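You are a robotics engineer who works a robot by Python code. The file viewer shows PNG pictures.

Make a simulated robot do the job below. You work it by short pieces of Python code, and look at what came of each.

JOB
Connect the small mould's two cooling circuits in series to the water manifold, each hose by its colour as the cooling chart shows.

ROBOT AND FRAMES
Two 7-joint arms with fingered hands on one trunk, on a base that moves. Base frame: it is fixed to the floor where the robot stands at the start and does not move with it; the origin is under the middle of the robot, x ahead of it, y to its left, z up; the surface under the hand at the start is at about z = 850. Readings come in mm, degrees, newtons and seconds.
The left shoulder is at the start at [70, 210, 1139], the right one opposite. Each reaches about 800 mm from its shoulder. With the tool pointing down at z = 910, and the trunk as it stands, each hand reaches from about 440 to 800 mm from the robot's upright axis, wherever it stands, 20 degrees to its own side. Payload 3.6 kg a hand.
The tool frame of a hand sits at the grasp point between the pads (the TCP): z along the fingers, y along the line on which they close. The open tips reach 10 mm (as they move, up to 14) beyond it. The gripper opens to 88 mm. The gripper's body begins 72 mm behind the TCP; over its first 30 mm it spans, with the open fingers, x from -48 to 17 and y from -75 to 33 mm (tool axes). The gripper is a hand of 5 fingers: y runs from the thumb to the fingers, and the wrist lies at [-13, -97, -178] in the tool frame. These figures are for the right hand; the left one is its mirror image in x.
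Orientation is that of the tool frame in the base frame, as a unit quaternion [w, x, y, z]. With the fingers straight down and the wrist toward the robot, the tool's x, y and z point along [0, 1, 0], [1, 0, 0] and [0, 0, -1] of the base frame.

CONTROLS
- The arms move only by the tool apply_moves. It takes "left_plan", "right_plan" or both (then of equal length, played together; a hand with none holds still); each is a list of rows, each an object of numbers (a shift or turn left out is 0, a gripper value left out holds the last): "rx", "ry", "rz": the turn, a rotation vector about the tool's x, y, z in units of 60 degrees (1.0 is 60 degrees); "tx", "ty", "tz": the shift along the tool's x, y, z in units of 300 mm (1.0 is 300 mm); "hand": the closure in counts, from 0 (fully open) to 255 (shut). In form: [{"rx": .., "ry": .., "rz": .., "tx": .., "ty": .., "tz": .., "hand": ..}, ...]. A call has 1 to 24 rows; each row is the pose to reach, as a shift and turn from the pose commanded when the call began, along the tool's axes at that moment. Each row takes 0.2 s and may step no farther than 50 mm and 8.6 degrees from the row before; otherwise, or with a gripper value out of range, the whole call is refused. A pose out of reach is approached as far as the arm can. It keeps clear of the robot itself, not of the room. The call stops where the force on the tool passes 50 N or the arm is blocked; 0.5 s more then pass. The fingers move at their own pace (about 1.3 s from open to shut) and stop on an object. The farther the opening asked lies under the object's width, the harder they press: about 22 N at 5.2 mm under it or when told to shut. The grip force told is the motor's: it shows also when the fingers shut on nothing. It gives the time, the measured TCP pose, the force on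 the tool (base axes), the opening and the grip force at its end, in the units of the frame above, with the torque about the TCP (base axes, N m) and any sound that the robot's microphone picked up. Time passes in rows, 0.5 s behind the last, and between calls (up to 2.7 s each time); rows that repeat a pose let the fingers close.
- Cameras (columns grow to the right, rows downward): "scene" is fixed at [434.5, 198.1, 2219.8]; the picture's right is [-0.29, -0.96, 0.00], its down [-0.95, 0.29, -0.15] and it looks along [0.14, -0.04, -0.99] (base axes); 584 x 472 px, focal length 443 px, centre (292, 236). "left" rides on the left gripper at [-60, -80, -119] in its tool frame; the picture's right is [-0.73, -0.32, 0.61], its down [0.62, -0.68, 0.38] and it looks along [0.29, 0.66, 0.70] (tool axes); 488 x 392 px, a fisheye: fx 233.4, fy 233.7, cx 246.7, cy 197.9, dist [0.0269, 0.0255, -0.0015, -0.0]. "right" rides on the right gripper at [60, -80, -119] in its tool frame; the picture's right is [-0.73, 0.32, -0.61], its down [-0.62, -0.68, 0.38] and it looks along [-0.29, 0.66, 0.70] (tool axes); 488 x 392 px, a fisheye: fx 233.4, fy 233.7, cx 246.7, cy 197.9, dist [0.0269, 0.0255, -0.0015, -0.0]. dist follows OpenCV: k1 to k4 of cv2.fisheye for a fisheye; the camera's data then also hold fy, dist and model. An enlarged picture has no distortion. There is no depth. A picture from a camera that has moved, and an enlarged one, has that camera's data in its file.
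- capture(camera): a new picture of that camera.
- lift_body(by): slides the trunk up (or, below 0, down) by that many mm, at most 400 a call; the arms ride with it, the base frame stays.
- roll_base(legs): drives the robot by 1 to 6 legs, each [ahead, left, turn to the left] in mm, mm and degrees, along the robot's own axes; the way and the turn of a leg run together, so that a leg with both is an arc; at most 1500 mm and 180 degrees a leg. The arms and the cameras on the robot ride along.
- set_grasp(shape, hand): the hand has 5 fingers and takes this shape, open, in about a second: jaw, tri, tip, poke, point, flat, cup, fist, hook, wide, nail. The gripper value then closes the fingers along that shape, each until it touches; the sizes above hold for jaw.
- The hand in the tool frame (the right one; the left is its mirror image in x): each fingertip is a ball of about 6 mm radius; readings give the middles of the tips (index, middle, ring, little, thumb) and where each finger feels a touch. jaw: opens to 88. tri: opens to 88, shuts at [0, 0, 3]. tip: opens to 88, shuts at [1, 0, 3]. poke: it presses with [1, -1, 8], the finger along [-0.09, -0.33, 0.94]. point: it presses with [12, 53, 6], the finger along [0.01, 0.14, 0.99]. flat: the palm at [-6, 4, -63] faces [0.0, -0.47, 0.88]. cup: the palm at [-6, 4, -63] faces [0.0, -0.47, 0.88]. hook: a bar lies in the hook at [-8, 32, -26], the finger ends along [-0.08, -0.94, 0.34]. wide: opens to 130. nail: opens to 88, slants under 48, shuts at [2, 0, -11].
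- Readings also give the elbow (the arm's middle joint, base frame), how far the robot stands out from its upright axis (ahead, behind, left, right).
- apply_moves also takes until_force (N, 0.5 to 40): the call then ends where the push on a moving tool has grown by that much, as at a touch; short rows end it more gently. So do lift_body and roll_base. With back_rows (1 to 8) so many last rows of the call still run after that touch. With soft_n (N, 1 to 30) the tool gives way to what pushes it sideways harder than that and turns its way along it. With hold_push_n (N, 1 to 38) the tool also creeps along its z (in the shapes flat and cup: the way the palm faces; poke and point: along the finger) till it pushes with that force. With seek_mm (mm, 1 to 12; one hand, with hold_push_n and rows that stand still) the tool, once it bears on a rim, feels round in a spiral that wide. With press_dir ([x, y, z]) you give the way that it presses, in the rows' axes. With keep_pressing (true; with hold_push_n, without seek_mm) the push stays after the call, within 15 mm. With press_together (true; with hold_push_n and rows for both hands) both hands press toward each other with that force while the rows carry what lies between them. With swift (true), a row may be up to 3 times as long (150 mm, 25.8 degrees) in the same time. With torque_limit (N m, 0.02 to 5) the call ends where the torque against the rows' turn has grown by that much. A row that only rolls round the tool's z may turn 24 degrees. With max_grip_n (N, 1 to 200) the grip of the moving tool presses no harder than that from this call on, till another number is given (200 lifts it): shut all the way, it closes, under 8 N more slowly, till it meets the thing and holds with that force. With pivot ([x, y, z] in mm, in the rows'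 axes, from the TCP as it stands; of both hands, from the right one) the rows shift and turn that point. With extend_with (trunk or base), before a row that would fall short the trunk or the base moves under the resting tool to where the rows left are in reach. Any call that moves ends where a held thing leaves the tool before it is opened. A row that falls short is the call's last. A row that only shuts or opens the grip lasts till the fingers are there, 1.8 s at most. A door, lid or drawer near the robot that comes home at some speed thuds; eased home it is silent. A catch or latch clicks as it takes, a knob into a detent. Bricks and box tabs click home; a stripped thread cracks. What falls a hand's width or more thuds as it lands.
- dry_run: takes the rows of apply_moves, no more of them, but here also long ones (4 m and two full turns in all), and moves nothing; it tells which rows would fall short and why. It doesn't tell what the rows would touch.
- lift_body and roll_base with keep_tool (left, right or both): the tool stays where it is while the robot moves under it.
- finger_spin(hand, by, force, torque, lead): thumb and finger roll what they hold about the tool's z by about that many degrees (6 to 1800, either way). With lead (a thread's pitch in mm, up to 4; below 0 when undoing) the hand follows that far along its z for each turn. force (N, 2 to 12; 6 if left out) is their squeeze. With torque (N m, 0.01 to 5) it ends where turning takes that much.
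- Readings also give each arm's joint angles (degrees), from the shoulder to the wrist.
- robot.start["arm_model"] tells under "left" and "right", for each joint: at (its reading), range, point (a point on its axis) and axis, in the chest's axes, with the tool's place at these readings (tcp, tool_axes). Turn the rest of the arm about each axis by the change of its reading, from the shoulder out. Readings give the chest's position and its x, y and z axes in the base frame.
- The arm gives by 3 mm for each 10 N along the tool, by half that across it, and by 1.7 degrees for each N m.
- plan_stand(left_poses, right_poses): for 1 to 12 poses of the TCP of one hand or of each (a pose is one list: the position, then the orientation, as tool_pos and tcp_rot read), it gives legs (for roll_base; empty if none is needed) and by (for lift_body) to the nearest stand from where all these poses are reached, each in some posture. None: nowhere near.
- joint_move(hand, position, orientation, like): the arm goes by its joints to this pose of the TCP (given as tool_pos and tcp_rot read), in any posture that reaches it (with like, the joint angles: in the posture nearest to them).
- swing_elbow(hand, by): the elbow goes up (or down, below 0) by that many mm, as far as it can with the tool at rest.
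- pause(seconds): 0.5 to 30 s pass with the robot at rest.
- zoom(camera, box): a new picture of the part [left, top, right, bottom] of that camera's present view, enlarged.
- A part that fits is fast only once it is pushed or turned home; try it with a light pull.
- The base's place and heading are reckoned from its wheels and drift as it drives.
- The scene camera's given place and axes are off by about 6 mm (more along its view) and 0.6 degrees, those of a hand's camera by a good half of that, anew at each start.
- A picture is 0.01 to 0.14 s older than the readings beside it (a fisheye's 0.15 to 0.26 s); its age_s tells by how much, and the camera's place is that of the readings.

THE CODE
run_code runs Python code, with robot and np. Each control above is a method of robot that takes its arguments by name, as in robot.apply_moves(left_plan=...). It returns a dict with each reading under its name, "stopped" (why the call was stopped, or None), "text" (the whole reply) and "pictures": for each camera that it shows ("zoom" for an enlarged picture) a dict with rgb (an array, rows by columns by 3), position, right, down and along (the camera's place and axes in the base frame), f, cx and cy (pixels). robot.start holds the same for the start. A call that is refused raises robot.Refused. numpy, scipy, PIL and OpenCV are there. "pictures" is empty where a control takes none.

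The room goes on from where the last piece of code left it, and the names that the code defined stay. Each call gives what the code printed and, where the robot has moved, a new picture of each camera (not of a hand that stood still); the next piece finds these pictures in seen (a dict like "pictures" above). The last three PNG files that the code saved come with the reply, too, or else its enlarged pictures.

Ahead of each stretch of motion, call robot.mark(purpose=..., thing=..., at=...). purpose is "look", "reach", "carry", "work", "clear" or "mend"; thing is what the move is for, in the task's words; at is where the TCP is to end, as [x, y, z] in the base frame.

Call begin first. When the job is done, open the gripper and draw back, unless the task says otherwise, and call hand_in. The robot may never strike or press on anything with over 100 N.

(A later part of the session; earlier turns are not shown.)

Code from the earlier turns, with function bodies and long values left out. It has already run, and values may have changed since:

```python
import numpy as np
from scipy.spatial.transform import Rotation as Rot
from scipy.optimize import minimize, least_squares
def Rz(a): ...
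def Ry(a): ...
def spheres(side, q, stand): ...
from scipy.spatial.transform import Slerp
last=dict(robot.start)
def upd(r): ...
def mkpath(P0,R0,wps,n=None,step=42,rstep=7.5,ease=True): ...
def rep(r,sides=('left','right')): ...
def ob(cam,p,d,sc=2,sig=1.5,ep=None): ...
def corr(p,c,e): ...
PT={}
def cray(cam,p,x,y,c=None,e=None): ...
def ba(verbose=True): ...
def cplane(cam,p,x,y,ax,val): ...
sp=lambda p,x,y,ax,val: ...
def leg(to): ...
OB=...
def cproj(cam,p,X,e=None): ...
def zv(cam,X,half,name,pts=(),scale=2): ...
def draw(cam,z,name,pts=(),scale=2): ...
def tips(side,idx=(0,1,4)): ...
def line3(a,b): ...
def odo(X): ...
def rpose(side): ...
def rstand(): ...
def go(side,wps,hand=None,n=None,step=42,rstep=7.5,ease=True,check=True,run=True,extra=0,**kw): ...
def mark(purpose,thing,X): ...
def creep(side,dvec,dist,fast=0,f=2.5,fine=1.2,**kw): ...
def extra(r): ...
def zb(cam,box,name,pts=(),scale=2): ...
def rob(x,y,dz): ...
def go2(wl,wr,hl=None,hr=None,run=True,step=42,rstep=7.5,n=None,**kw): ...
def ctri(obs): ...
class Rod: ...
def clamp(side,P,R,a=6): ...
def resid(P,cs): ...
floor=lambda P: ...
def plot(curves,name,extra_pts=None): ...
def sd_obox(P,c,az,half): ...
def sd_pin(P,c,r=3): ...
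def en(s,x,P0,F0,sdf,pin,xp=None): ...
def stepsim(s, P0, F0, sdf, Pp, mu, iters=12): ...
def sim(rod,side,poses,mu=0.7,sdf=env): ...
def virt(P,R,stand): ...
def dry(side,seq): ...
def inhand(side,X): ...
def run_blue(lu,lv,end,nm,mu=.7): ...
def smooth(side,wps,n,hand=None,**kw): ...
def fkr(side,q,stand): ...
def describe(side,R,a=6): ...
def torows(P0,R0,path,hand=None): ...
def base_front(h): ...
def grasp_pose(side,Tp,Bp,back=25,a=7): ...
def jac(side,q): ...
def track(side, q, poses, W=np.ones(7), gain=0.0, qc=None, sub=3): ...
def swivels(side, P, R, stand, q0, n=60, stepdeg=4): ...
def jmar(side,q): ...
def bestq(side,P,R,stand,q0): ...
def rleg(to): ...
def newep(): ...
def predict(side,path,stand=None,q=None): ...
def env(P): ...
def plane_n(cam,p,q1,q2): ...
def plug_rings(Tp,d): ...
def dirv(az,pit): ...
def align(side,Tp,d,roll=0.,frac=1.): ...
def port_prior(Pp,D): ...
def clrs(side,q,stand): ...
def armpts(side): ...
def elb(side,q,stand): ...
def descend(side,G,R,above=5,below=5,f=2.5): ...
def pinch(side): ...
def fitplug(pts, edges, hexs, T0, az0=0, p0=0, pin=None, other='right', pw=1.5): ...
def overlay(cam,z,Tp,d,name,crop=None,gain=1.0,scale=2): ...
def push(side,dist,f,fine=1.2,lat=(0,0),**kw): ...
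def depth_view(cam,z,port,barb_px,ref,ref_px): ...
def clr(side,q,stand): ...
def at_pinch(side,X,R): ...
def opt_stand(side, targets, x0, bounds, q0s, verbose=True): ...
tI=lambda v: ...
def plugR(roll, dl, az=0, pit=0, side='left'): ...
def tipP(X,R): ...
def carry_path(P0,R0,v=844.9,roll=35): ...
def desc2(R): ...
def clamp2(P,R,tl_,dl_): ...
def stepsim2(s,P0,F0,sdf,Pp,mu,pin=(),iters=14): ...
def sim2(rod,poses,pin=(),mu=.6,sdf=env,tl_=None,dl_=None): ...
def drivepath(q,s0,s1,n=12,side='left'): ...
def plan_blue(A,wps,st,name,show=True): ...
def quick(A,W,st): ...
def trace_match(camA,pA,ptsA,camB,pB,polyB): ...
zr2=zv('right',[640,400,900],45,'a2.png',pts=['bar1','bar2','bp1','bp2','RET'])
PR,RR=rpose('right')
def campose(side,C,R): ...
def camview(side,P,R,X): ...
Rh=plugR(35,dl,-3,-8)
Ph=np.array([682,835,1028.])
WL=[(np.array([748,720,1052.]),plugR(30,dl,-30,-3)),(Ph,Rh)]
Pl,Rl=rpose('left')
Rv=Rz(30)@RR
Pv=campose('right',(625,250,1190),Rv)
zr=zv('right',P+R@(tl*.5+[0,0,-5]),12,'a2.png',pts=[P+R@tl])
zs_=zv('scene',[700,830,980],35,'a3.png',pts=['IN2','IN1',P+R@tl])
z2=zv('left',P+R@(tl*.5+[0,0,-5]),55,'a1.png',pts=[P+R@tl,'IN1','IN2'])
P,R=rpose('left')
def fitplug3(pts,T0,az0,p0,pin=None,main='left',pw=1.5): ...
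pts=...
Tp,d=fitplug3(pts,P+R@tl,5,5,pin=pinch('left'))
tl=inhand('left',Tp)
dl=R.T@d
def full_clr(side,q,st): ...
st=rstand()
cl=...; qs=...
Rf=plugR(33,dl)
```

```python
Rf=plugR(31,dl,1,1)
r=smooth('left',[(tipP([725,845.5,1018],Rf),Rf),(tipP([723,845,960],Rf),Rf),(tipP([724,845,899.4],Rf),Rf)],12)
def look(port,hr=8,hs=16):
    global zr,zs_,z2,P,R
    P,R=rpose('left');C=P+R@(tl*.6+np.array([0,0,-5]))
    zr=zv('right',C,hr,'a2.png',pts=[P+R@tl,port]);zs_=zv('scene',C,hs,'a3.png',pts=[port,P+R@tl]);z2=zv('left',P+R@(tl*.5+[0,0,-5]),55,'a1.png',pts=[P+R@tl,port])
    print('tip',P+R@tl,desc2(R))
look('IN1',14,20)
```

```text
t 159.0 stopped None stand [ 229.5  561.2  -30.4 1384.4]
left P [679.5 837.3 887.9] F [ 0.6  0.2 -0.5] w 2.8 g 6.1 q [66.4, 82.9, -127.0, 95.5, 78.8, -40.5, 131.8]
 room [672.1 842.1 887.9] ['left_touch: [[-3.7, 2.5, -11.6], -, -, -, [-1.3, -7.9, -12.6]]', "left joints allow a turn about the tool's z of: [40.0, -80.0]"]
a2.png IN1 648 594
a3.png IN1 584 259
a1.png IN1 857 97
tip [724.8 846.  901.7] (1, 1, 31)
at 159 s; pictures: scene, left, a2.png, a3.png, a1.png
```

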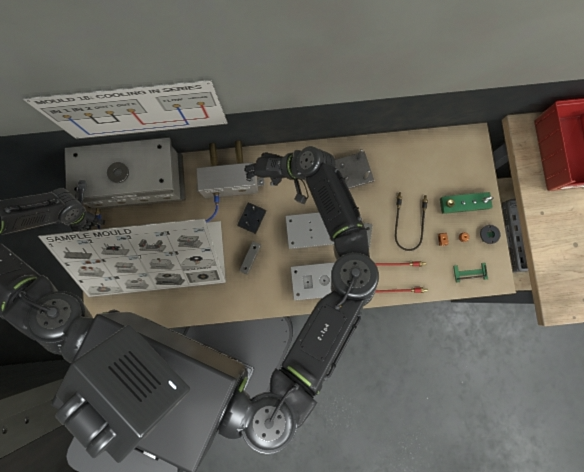

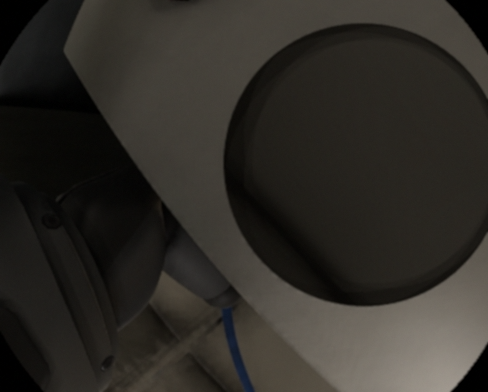

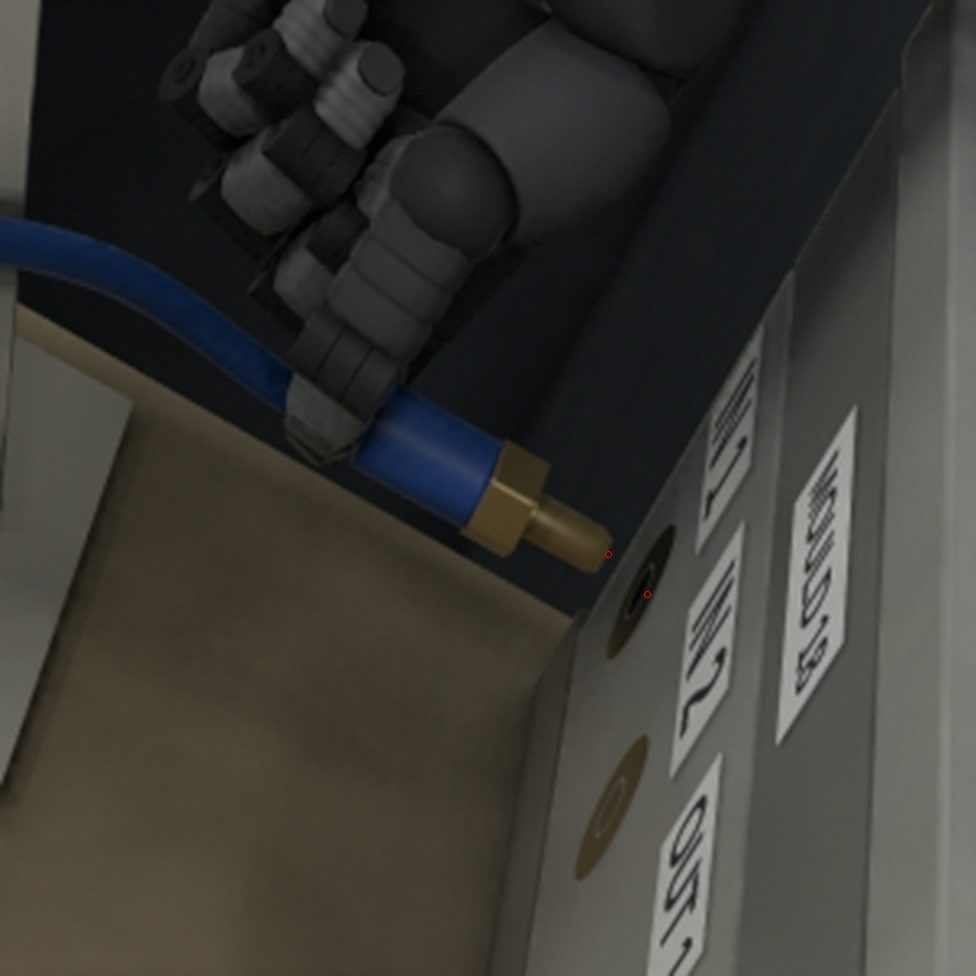

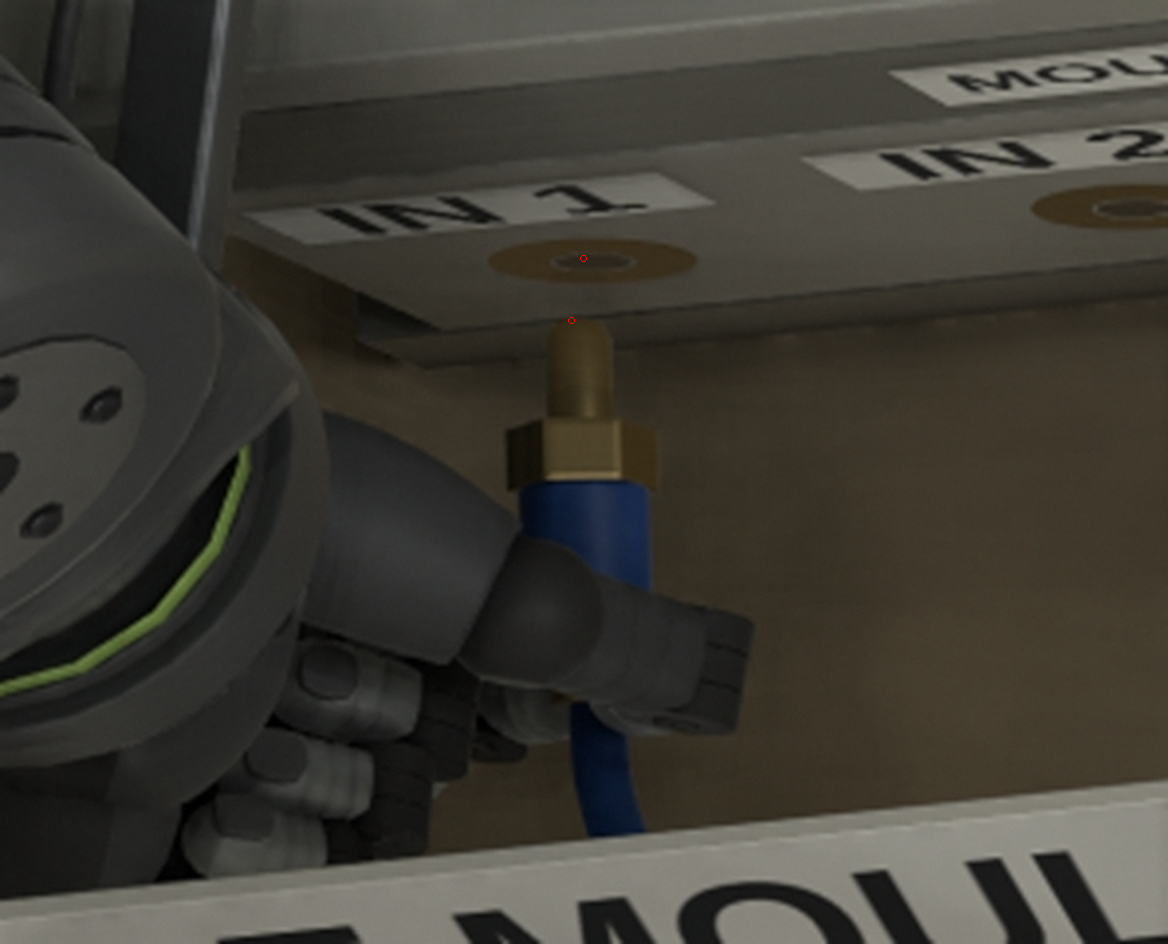

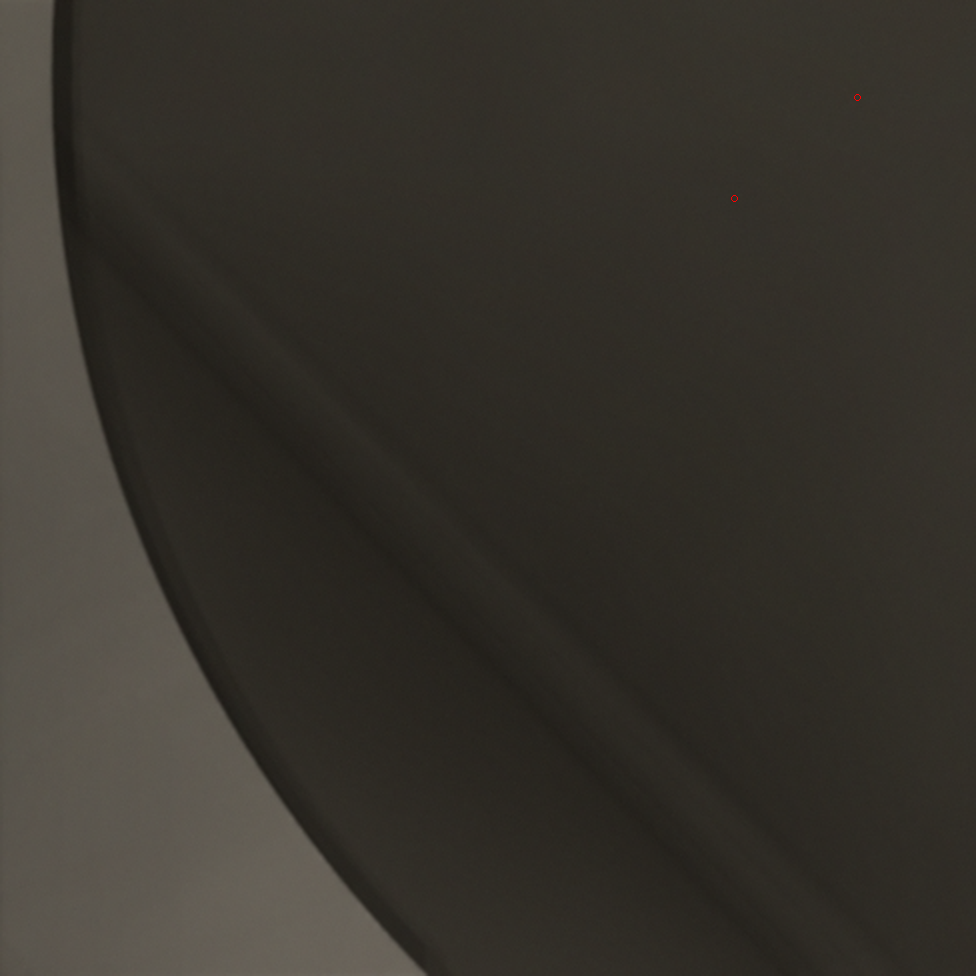

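```python
Xp,e=ctri([('right',zr,640,591),('scene',zs_,593,261)]);Xt,e2=ctri([('right',zr,603,560),('scene',zs_,579,321)]);Xh,e3=ctri([('right',zr,483,485),('scene',zs_,585,484)]);print(Xp,e,Xt,e2,Xh,e3,Xt-Xp,(Xt-Xh)/np.linalg.norm(Xt-Xh))
camc=P+R@np.array([-63,-87,-126.]);print('cam',camc)
zc=zv('right',[745,790,1020],28,'a1.png',pts=[np.r_[camc,17]])
zc2=zv('scene',[770,770,1020],30,'a2.png',pts=[np.r_[camc,17]])
zc3=zv('right',[640,840,1090],28,'a3.png')
```

```text
[732.4 844.  899.9] [0.5 0.5] [724.8 845.9 900.5] [0.3 0.3] [702.8 845.4 901.7] [0.6 0.6] [-7.6  1.9  0.6] [ 1.   0.  -0.1]
cam [ 756.   824.5 1029.5]
at 159 s; pictures: a1.png, a2.png, a3.png
```

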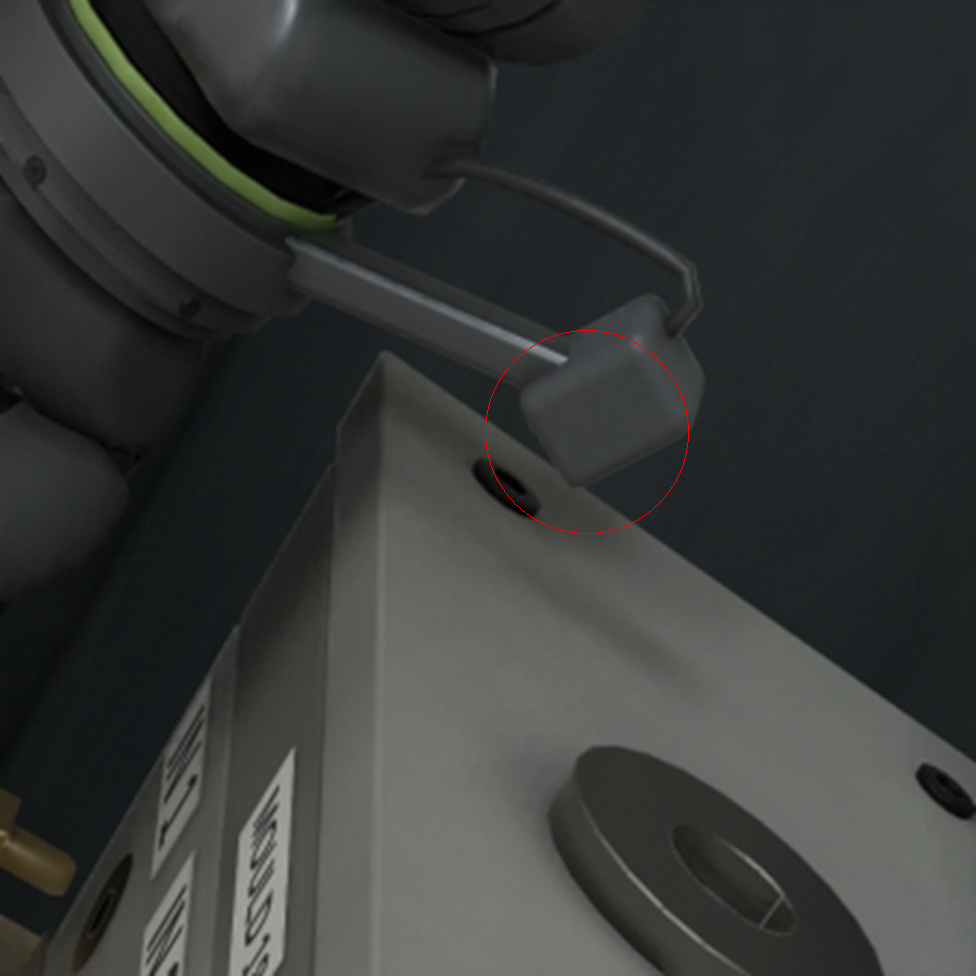

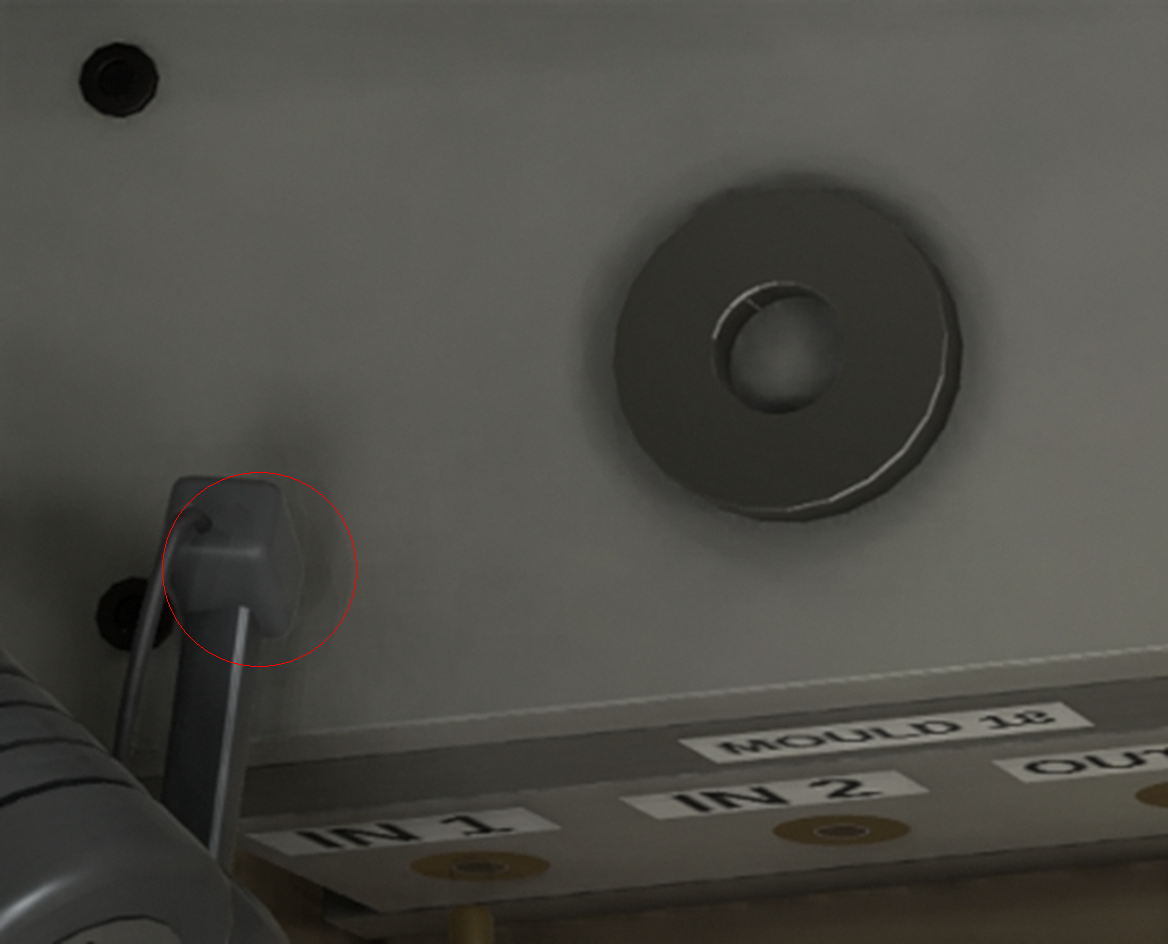

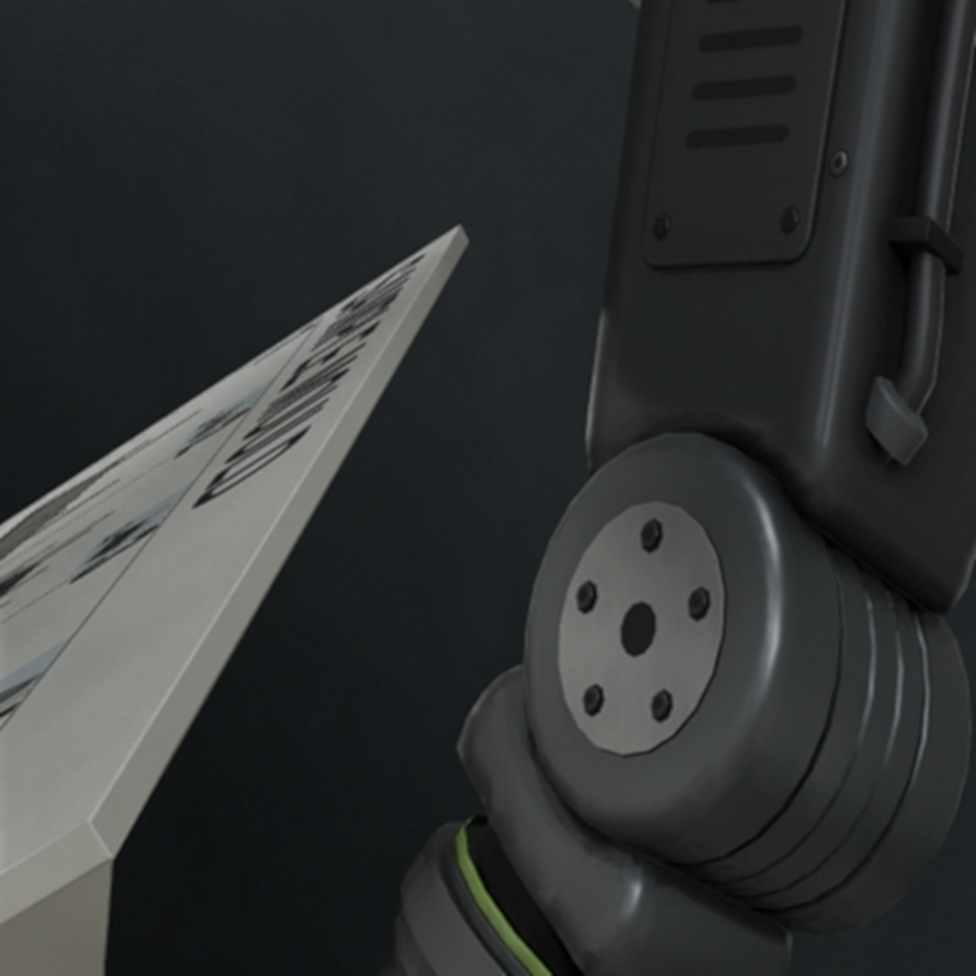

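```python
P,R=rpose('left');Xt_=PT['IN1']+(Xt-Xp);tl=inhand('left',Xt_);dl=R.T@dirv(1,-2.5)
R1=Rz(-1)@Ry(-3.5)@R
path=[(tipP(Xt_+(PT['IN1']+[-4.5,0,0]-Xt_)*t,Slerp([0,1],Rot.from_matrix([R,R1]))(t).as_matrix()),Slerp([0,1],Rot.from_matrix([R,R1]))(t).as_matrix()) for t in(.35,.7,1)]
path+=[(tipP(PT['IN1']+[x,0,0],R1),R1) for x in np.arange(-3.3,10,1.2)]
mark('work','blue hose plug into IN 1',tipP(PT['IN1']+[14,0,0],R1))
r=upd(robot.apply_moves(left_plan=torows(P,R,path),until_force=6,max_grip_n=20));rep(r,('left',));print(extra(r))
look('IN1',10,14)
```

```text
t 162.3 stopped stopped in row 14 (left hand): the force on the tool changed by as much as was asked; the commanded pose now lies on the row's line, as far along as the tool got stand [ 227.7  560.8  -30.4 1384. ]
left P [690.2 835.  882. ] F [-3.5 -0.3 -0.7] w 0.7 g 19.9 q [65.4, 82.1, -126.6, 94.9, 73.9, -37.4, 135.1]
['left_touch: [[-3.1, 1.1, -10.4], -, -, -, [-0.6, -6.9, -11.7]]', "left joints allow a turn about the tool's z of: [40.0, -80.0]", "stopped in row 14 (left hand): the force on the tool changed by as much as was asked; the commanded pose now lies on the row's line, as far along as the tool got"]
a2.png IN1 607 535
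a3.png IN1 551 279
a1.png IN1 684 205
tip [735.7 843.6 897.5] (0, 1, 31)
at 162 s; pictures: scene, left, a2.png, a3.png, a1.png
```

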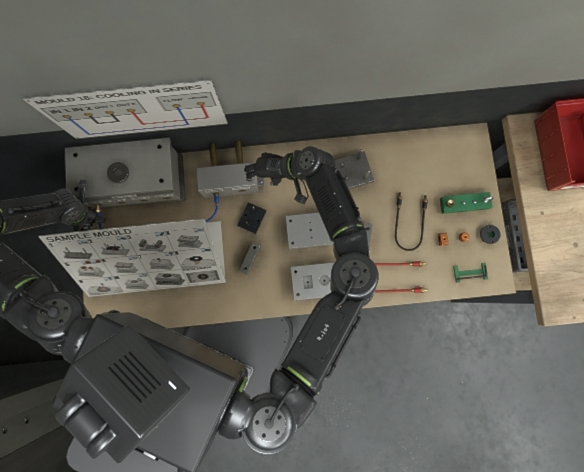

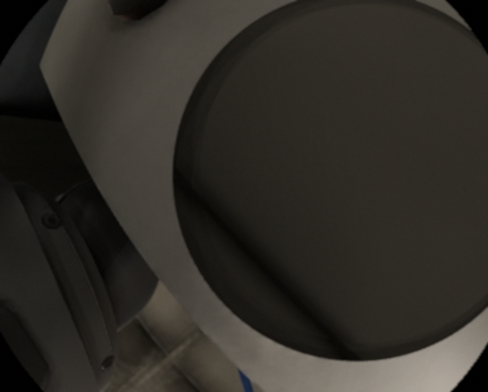

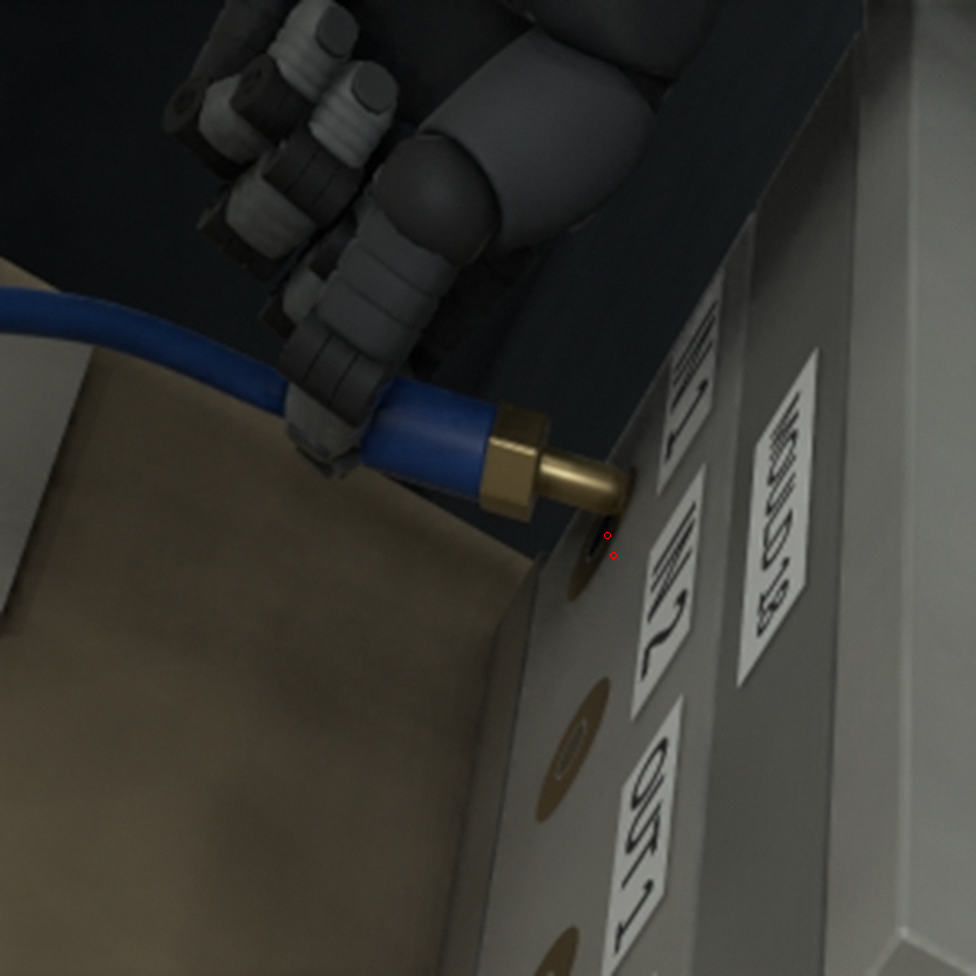

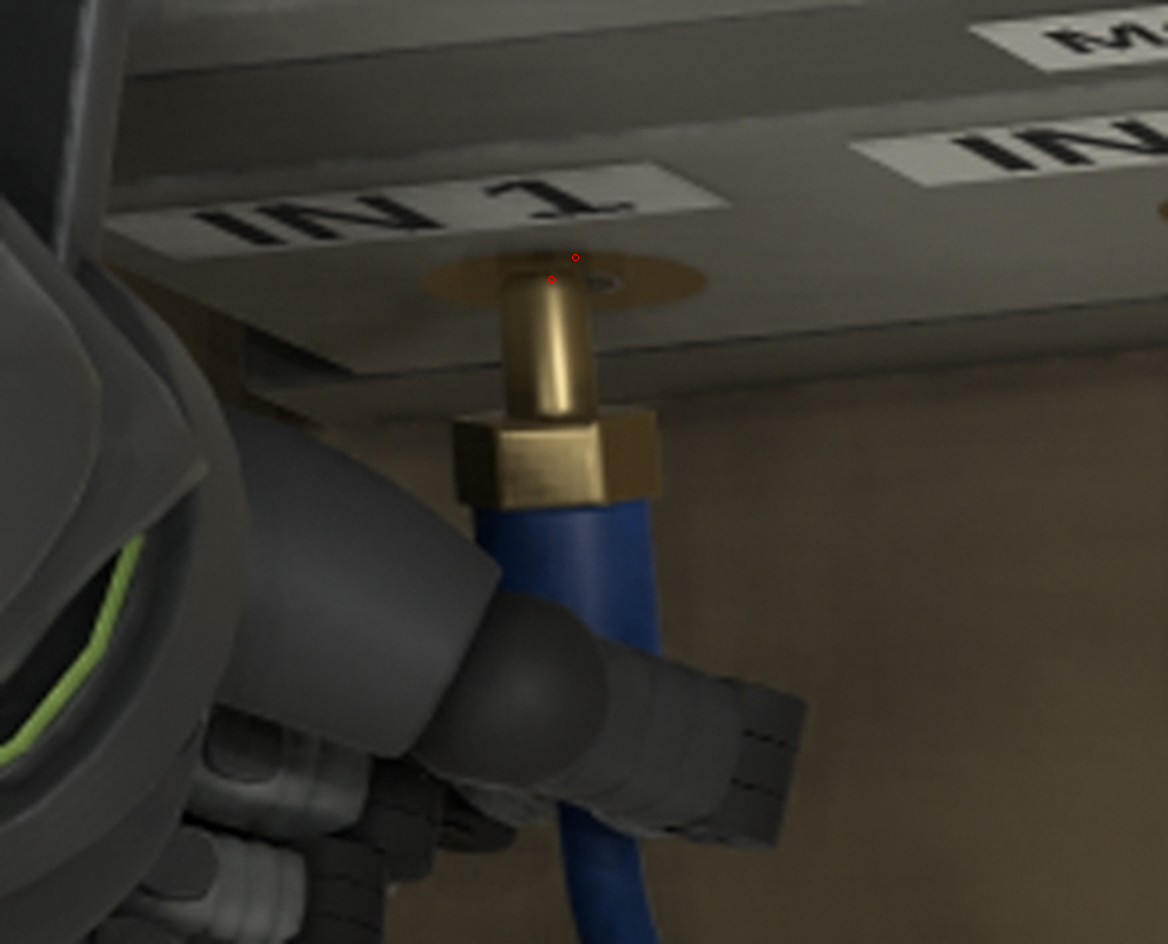

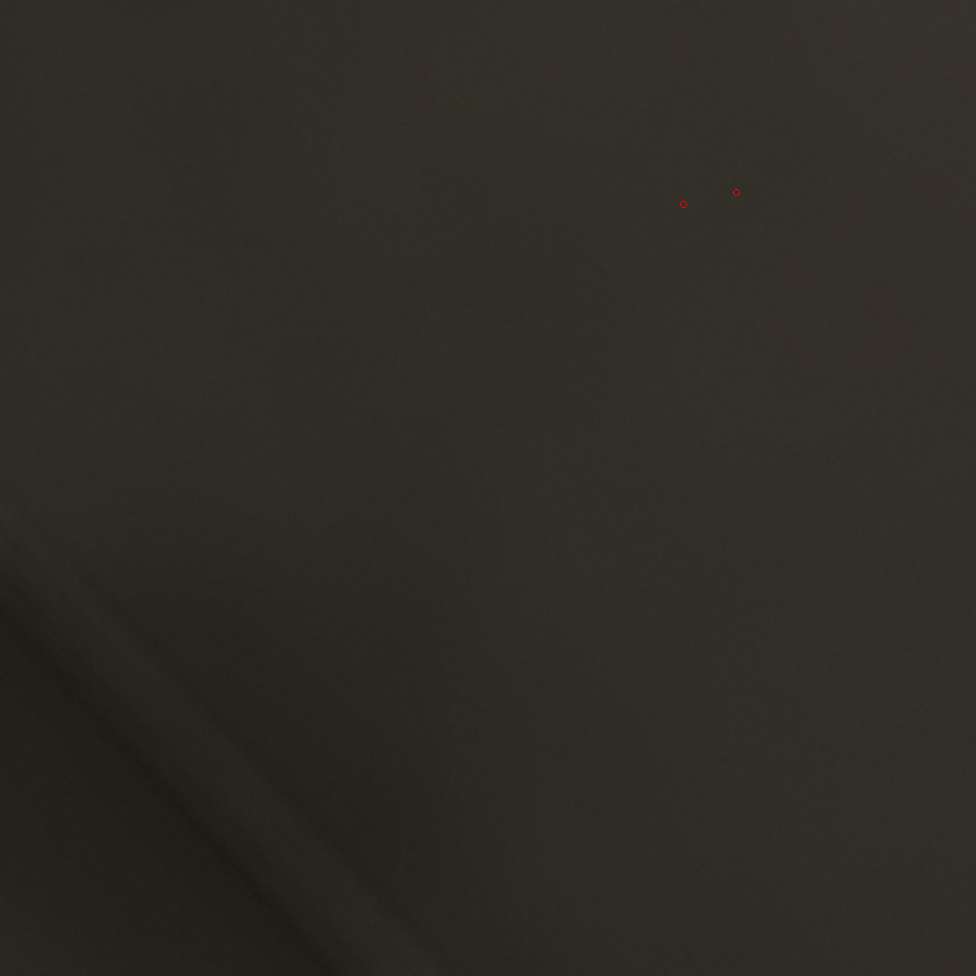

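```python
print(ctri([('right',zr,600,533),('scene',zs_,564,282)]),ctri([('right',zr,624,490),('scene',zs_,546,270)]),ctri([('right',zr,488,450),('scene',zs_,561,503)]))
P,R=rpose('left');mark('mend','blue hose plug at IN 1',P+[-7,0,0])
r=go('left',[(P+[-7,0,0],R)],n=2,ease=False)
look('IN1',10,14);print(last['left_fingertips'],last['left_touch'])
```

```text
(array([732.4, 844.1, 899.8]), array([0.5, 0.5])) (array([731.4, 841.3, 910.1]), array([0.2, 0.2])) (array([710.3, 843.9, 902.8]), array([0.5, 0.5]))
t 163.3 stopped None stand [ 228.1  560.9  -30.4 1384. ]
left P [684.9 833.5 882.4] F [0.1 0.4 0.7] w 1.6 g 8.6 q [65.1, 82.8, -126.6, 96.3, 72.3, -37.5, 136.5]
 room [677.5 838.3 882.4] ['left_touch: [[-4.5, 1.3, -12.2], -, -, -, [-1.6, -6.9, -11.7]]']
a2.png IN1 623 535
a3.png IN1 551 215
a1.png IN1 724 118
tip [730.4 842.  898. ] (0, 1, 31)
[[-6.6, 3.5, -9.3], [6.9, -1.6, -50.3], [21.6, -3.7, -54.4], [31.7, -5.1, -60.8], [-0.8, -10.9, -11.9]] [[-4.5, 1.3, -12.2], None, None, None, [-1.6, -6.9, -11.7]]
at 163 s; pictures: scene, left, a2.png, a3.png, a1.png
```

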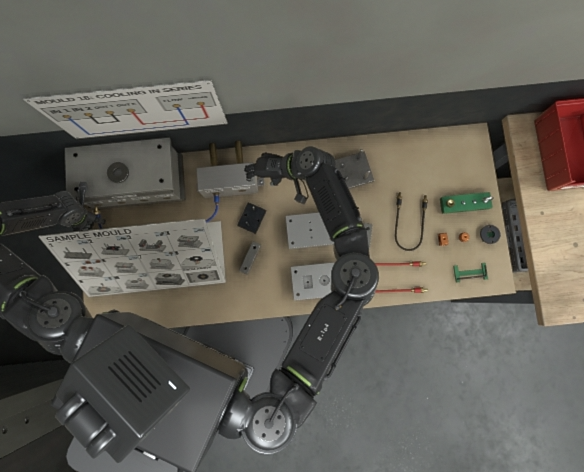

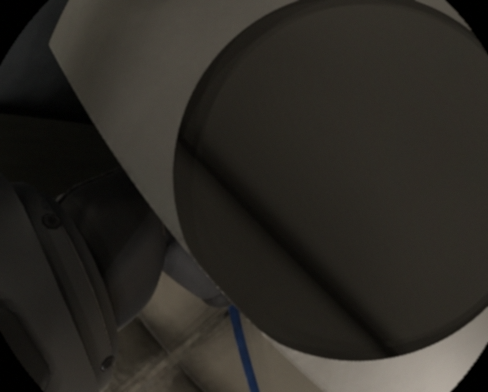

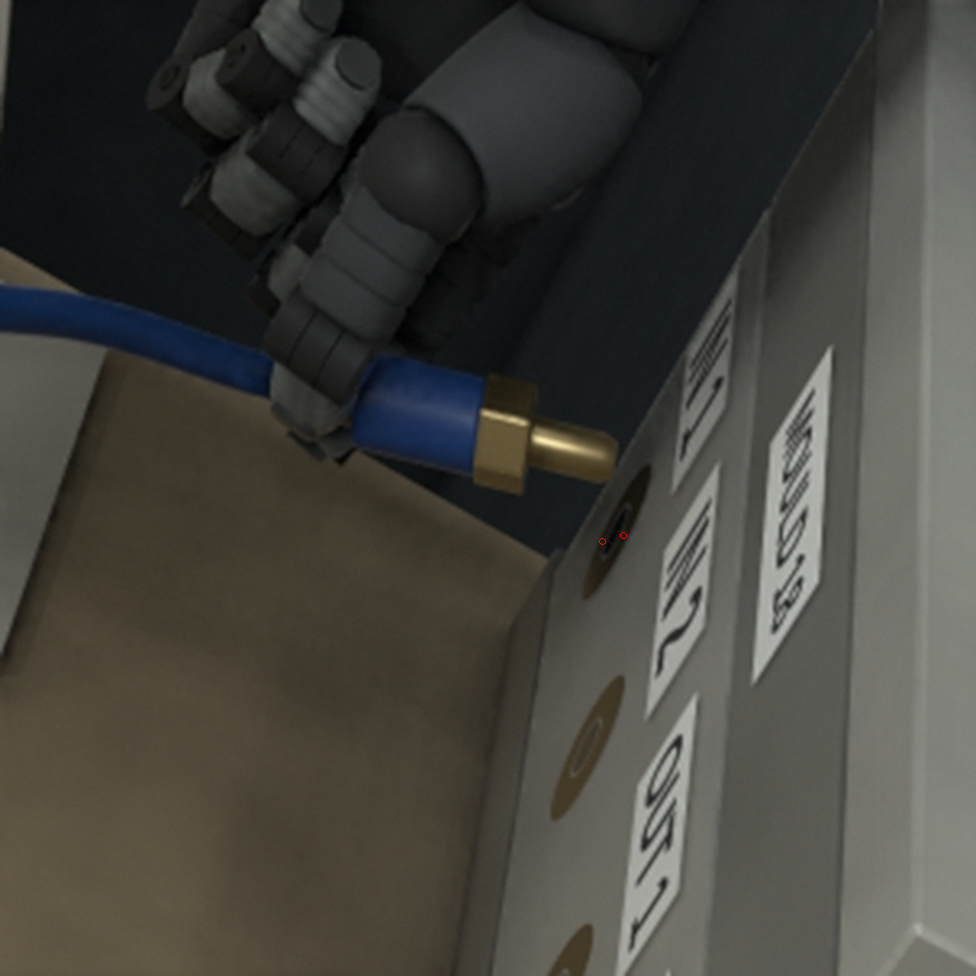

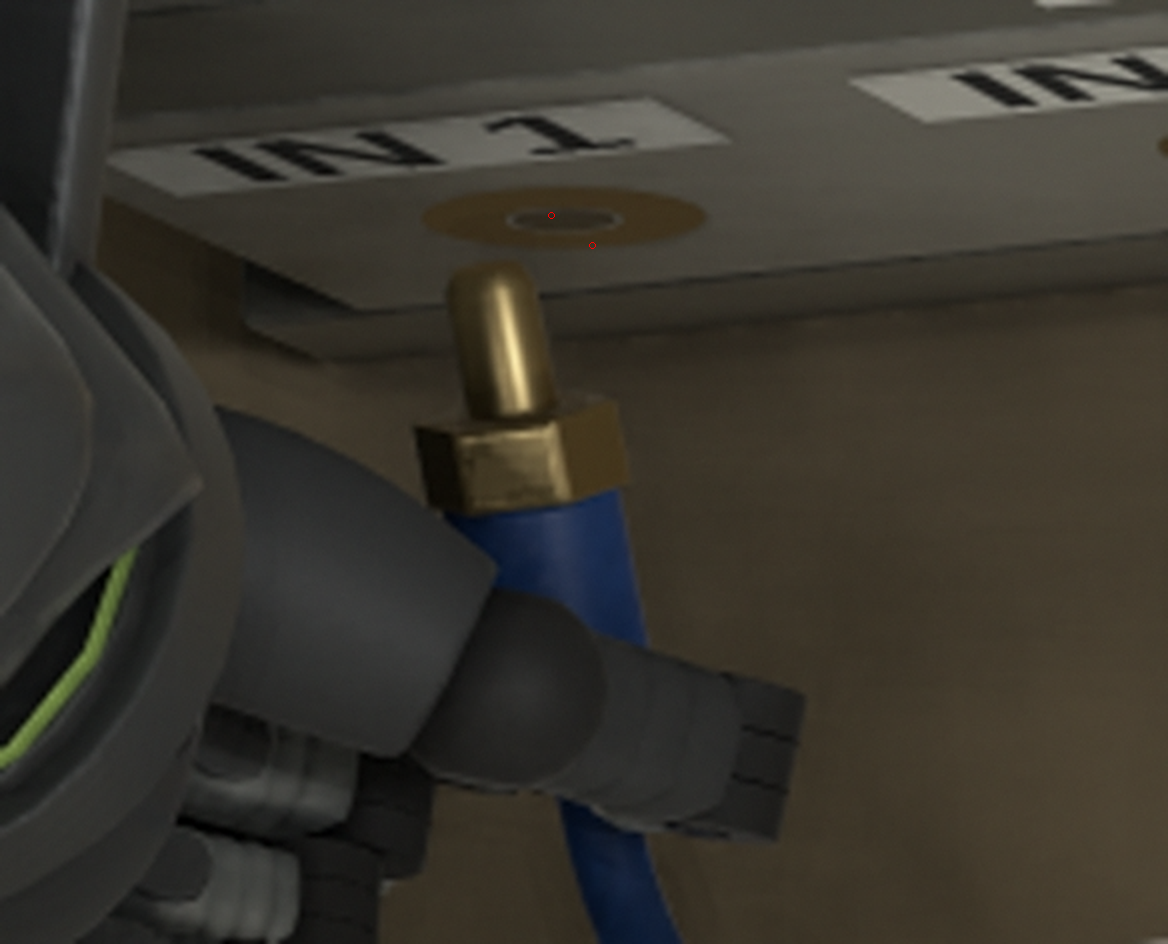

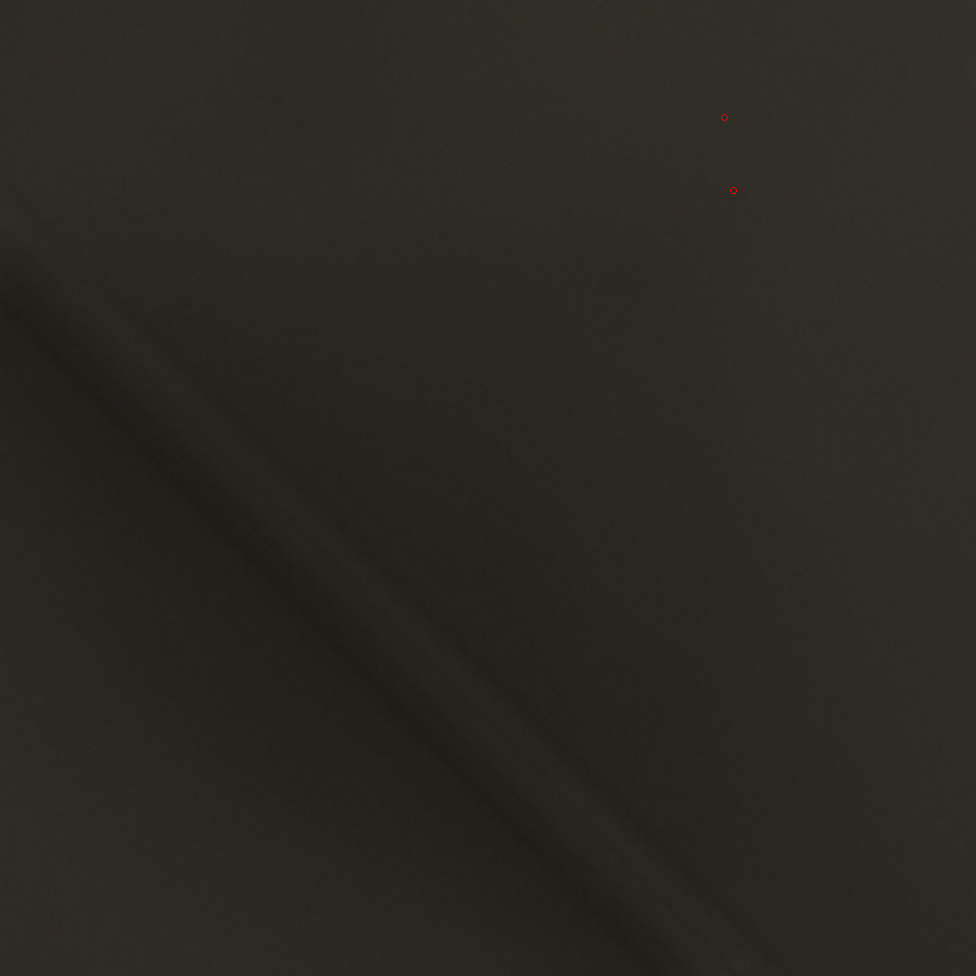

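```python
Xp,_=ctri([('right',zr,616,532),('scene',zs_,565,218)]);Xt,_=ctri([('right',zr,611,460),('scene',zs_,488,266)]);Xh,_=ctri([('right',zr,476,423),('scene',zs_,535,503)]);Xs,_=ctri([('right',zr,364,402),('scene',zs_,572,700)])
off=PT['IN1']-Xp;P,R=rpose('left');pc=pinch('left');print(Xt+off,Xh+off,pc);d=(Xt+off)-pc;print(np.linalg.norm(d),np.degrees(np.arctan2(d[1],d[0])),np.degrees(np.arcsin(d[2]/np.linalg.norm(d))))
d2=Xt-Xh;print(np.linalg.norm(d2),np.degrees(np.arctan2(d2[1],d2[0])),np.degrees(np.arcsin(d2[2]/np.linalg.norm(d2))))
d=d/np.linalg.norm(d);tl=inhand('left',Xt+off);dl=R.T@d;print(tl,dl)
R1=Ry(4)@R;Rs=Slerp([0,1],Rot.from_matrix([R,R1]));goal=PT['IN1']+[-3.5,0,-0.8]
path=[(tipP((Xt+off)+(goal-Xt-off)*t,Rs(t).as_matrix()),Rs(t).as_matrix()) for t in(.3,.65,.9,1)]
r=upd(robot.apply_moves(left_plan=torows(P,R,path)));rep(r,('left',))
look('IN1',10,14)
```

```text
[727.3 848.6 908.6] [705.6 847.8 902.5] [682.5 839.9 893. ]
48.24093946556115 10.9793083267272 18.899000977304798
22.5190484875166 2.2683327408895675 15.908224355665107
[-45.3  -0.9 -34.9] [-0.9  0.1 -0.5]
t 164.4 stopped None stand [ 229.4  560.8  -30.4 1384.1]
left P [685.  832.7 875.8] F [ 0.7  0.2 -0.5] w 1.6 g 9.2 q [64.6, 79.7, -126.3, 92.3, 80.6, -39.6, 130.3]
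a2.png IN1 641 536
a3.png IN1 551 215
a1.png IN1 736 134
tip [729.2 847.8 898.4] (11, 15, 33)
at 164 s; pictures: scene, left, a2.png, a3.png, a1.png
```

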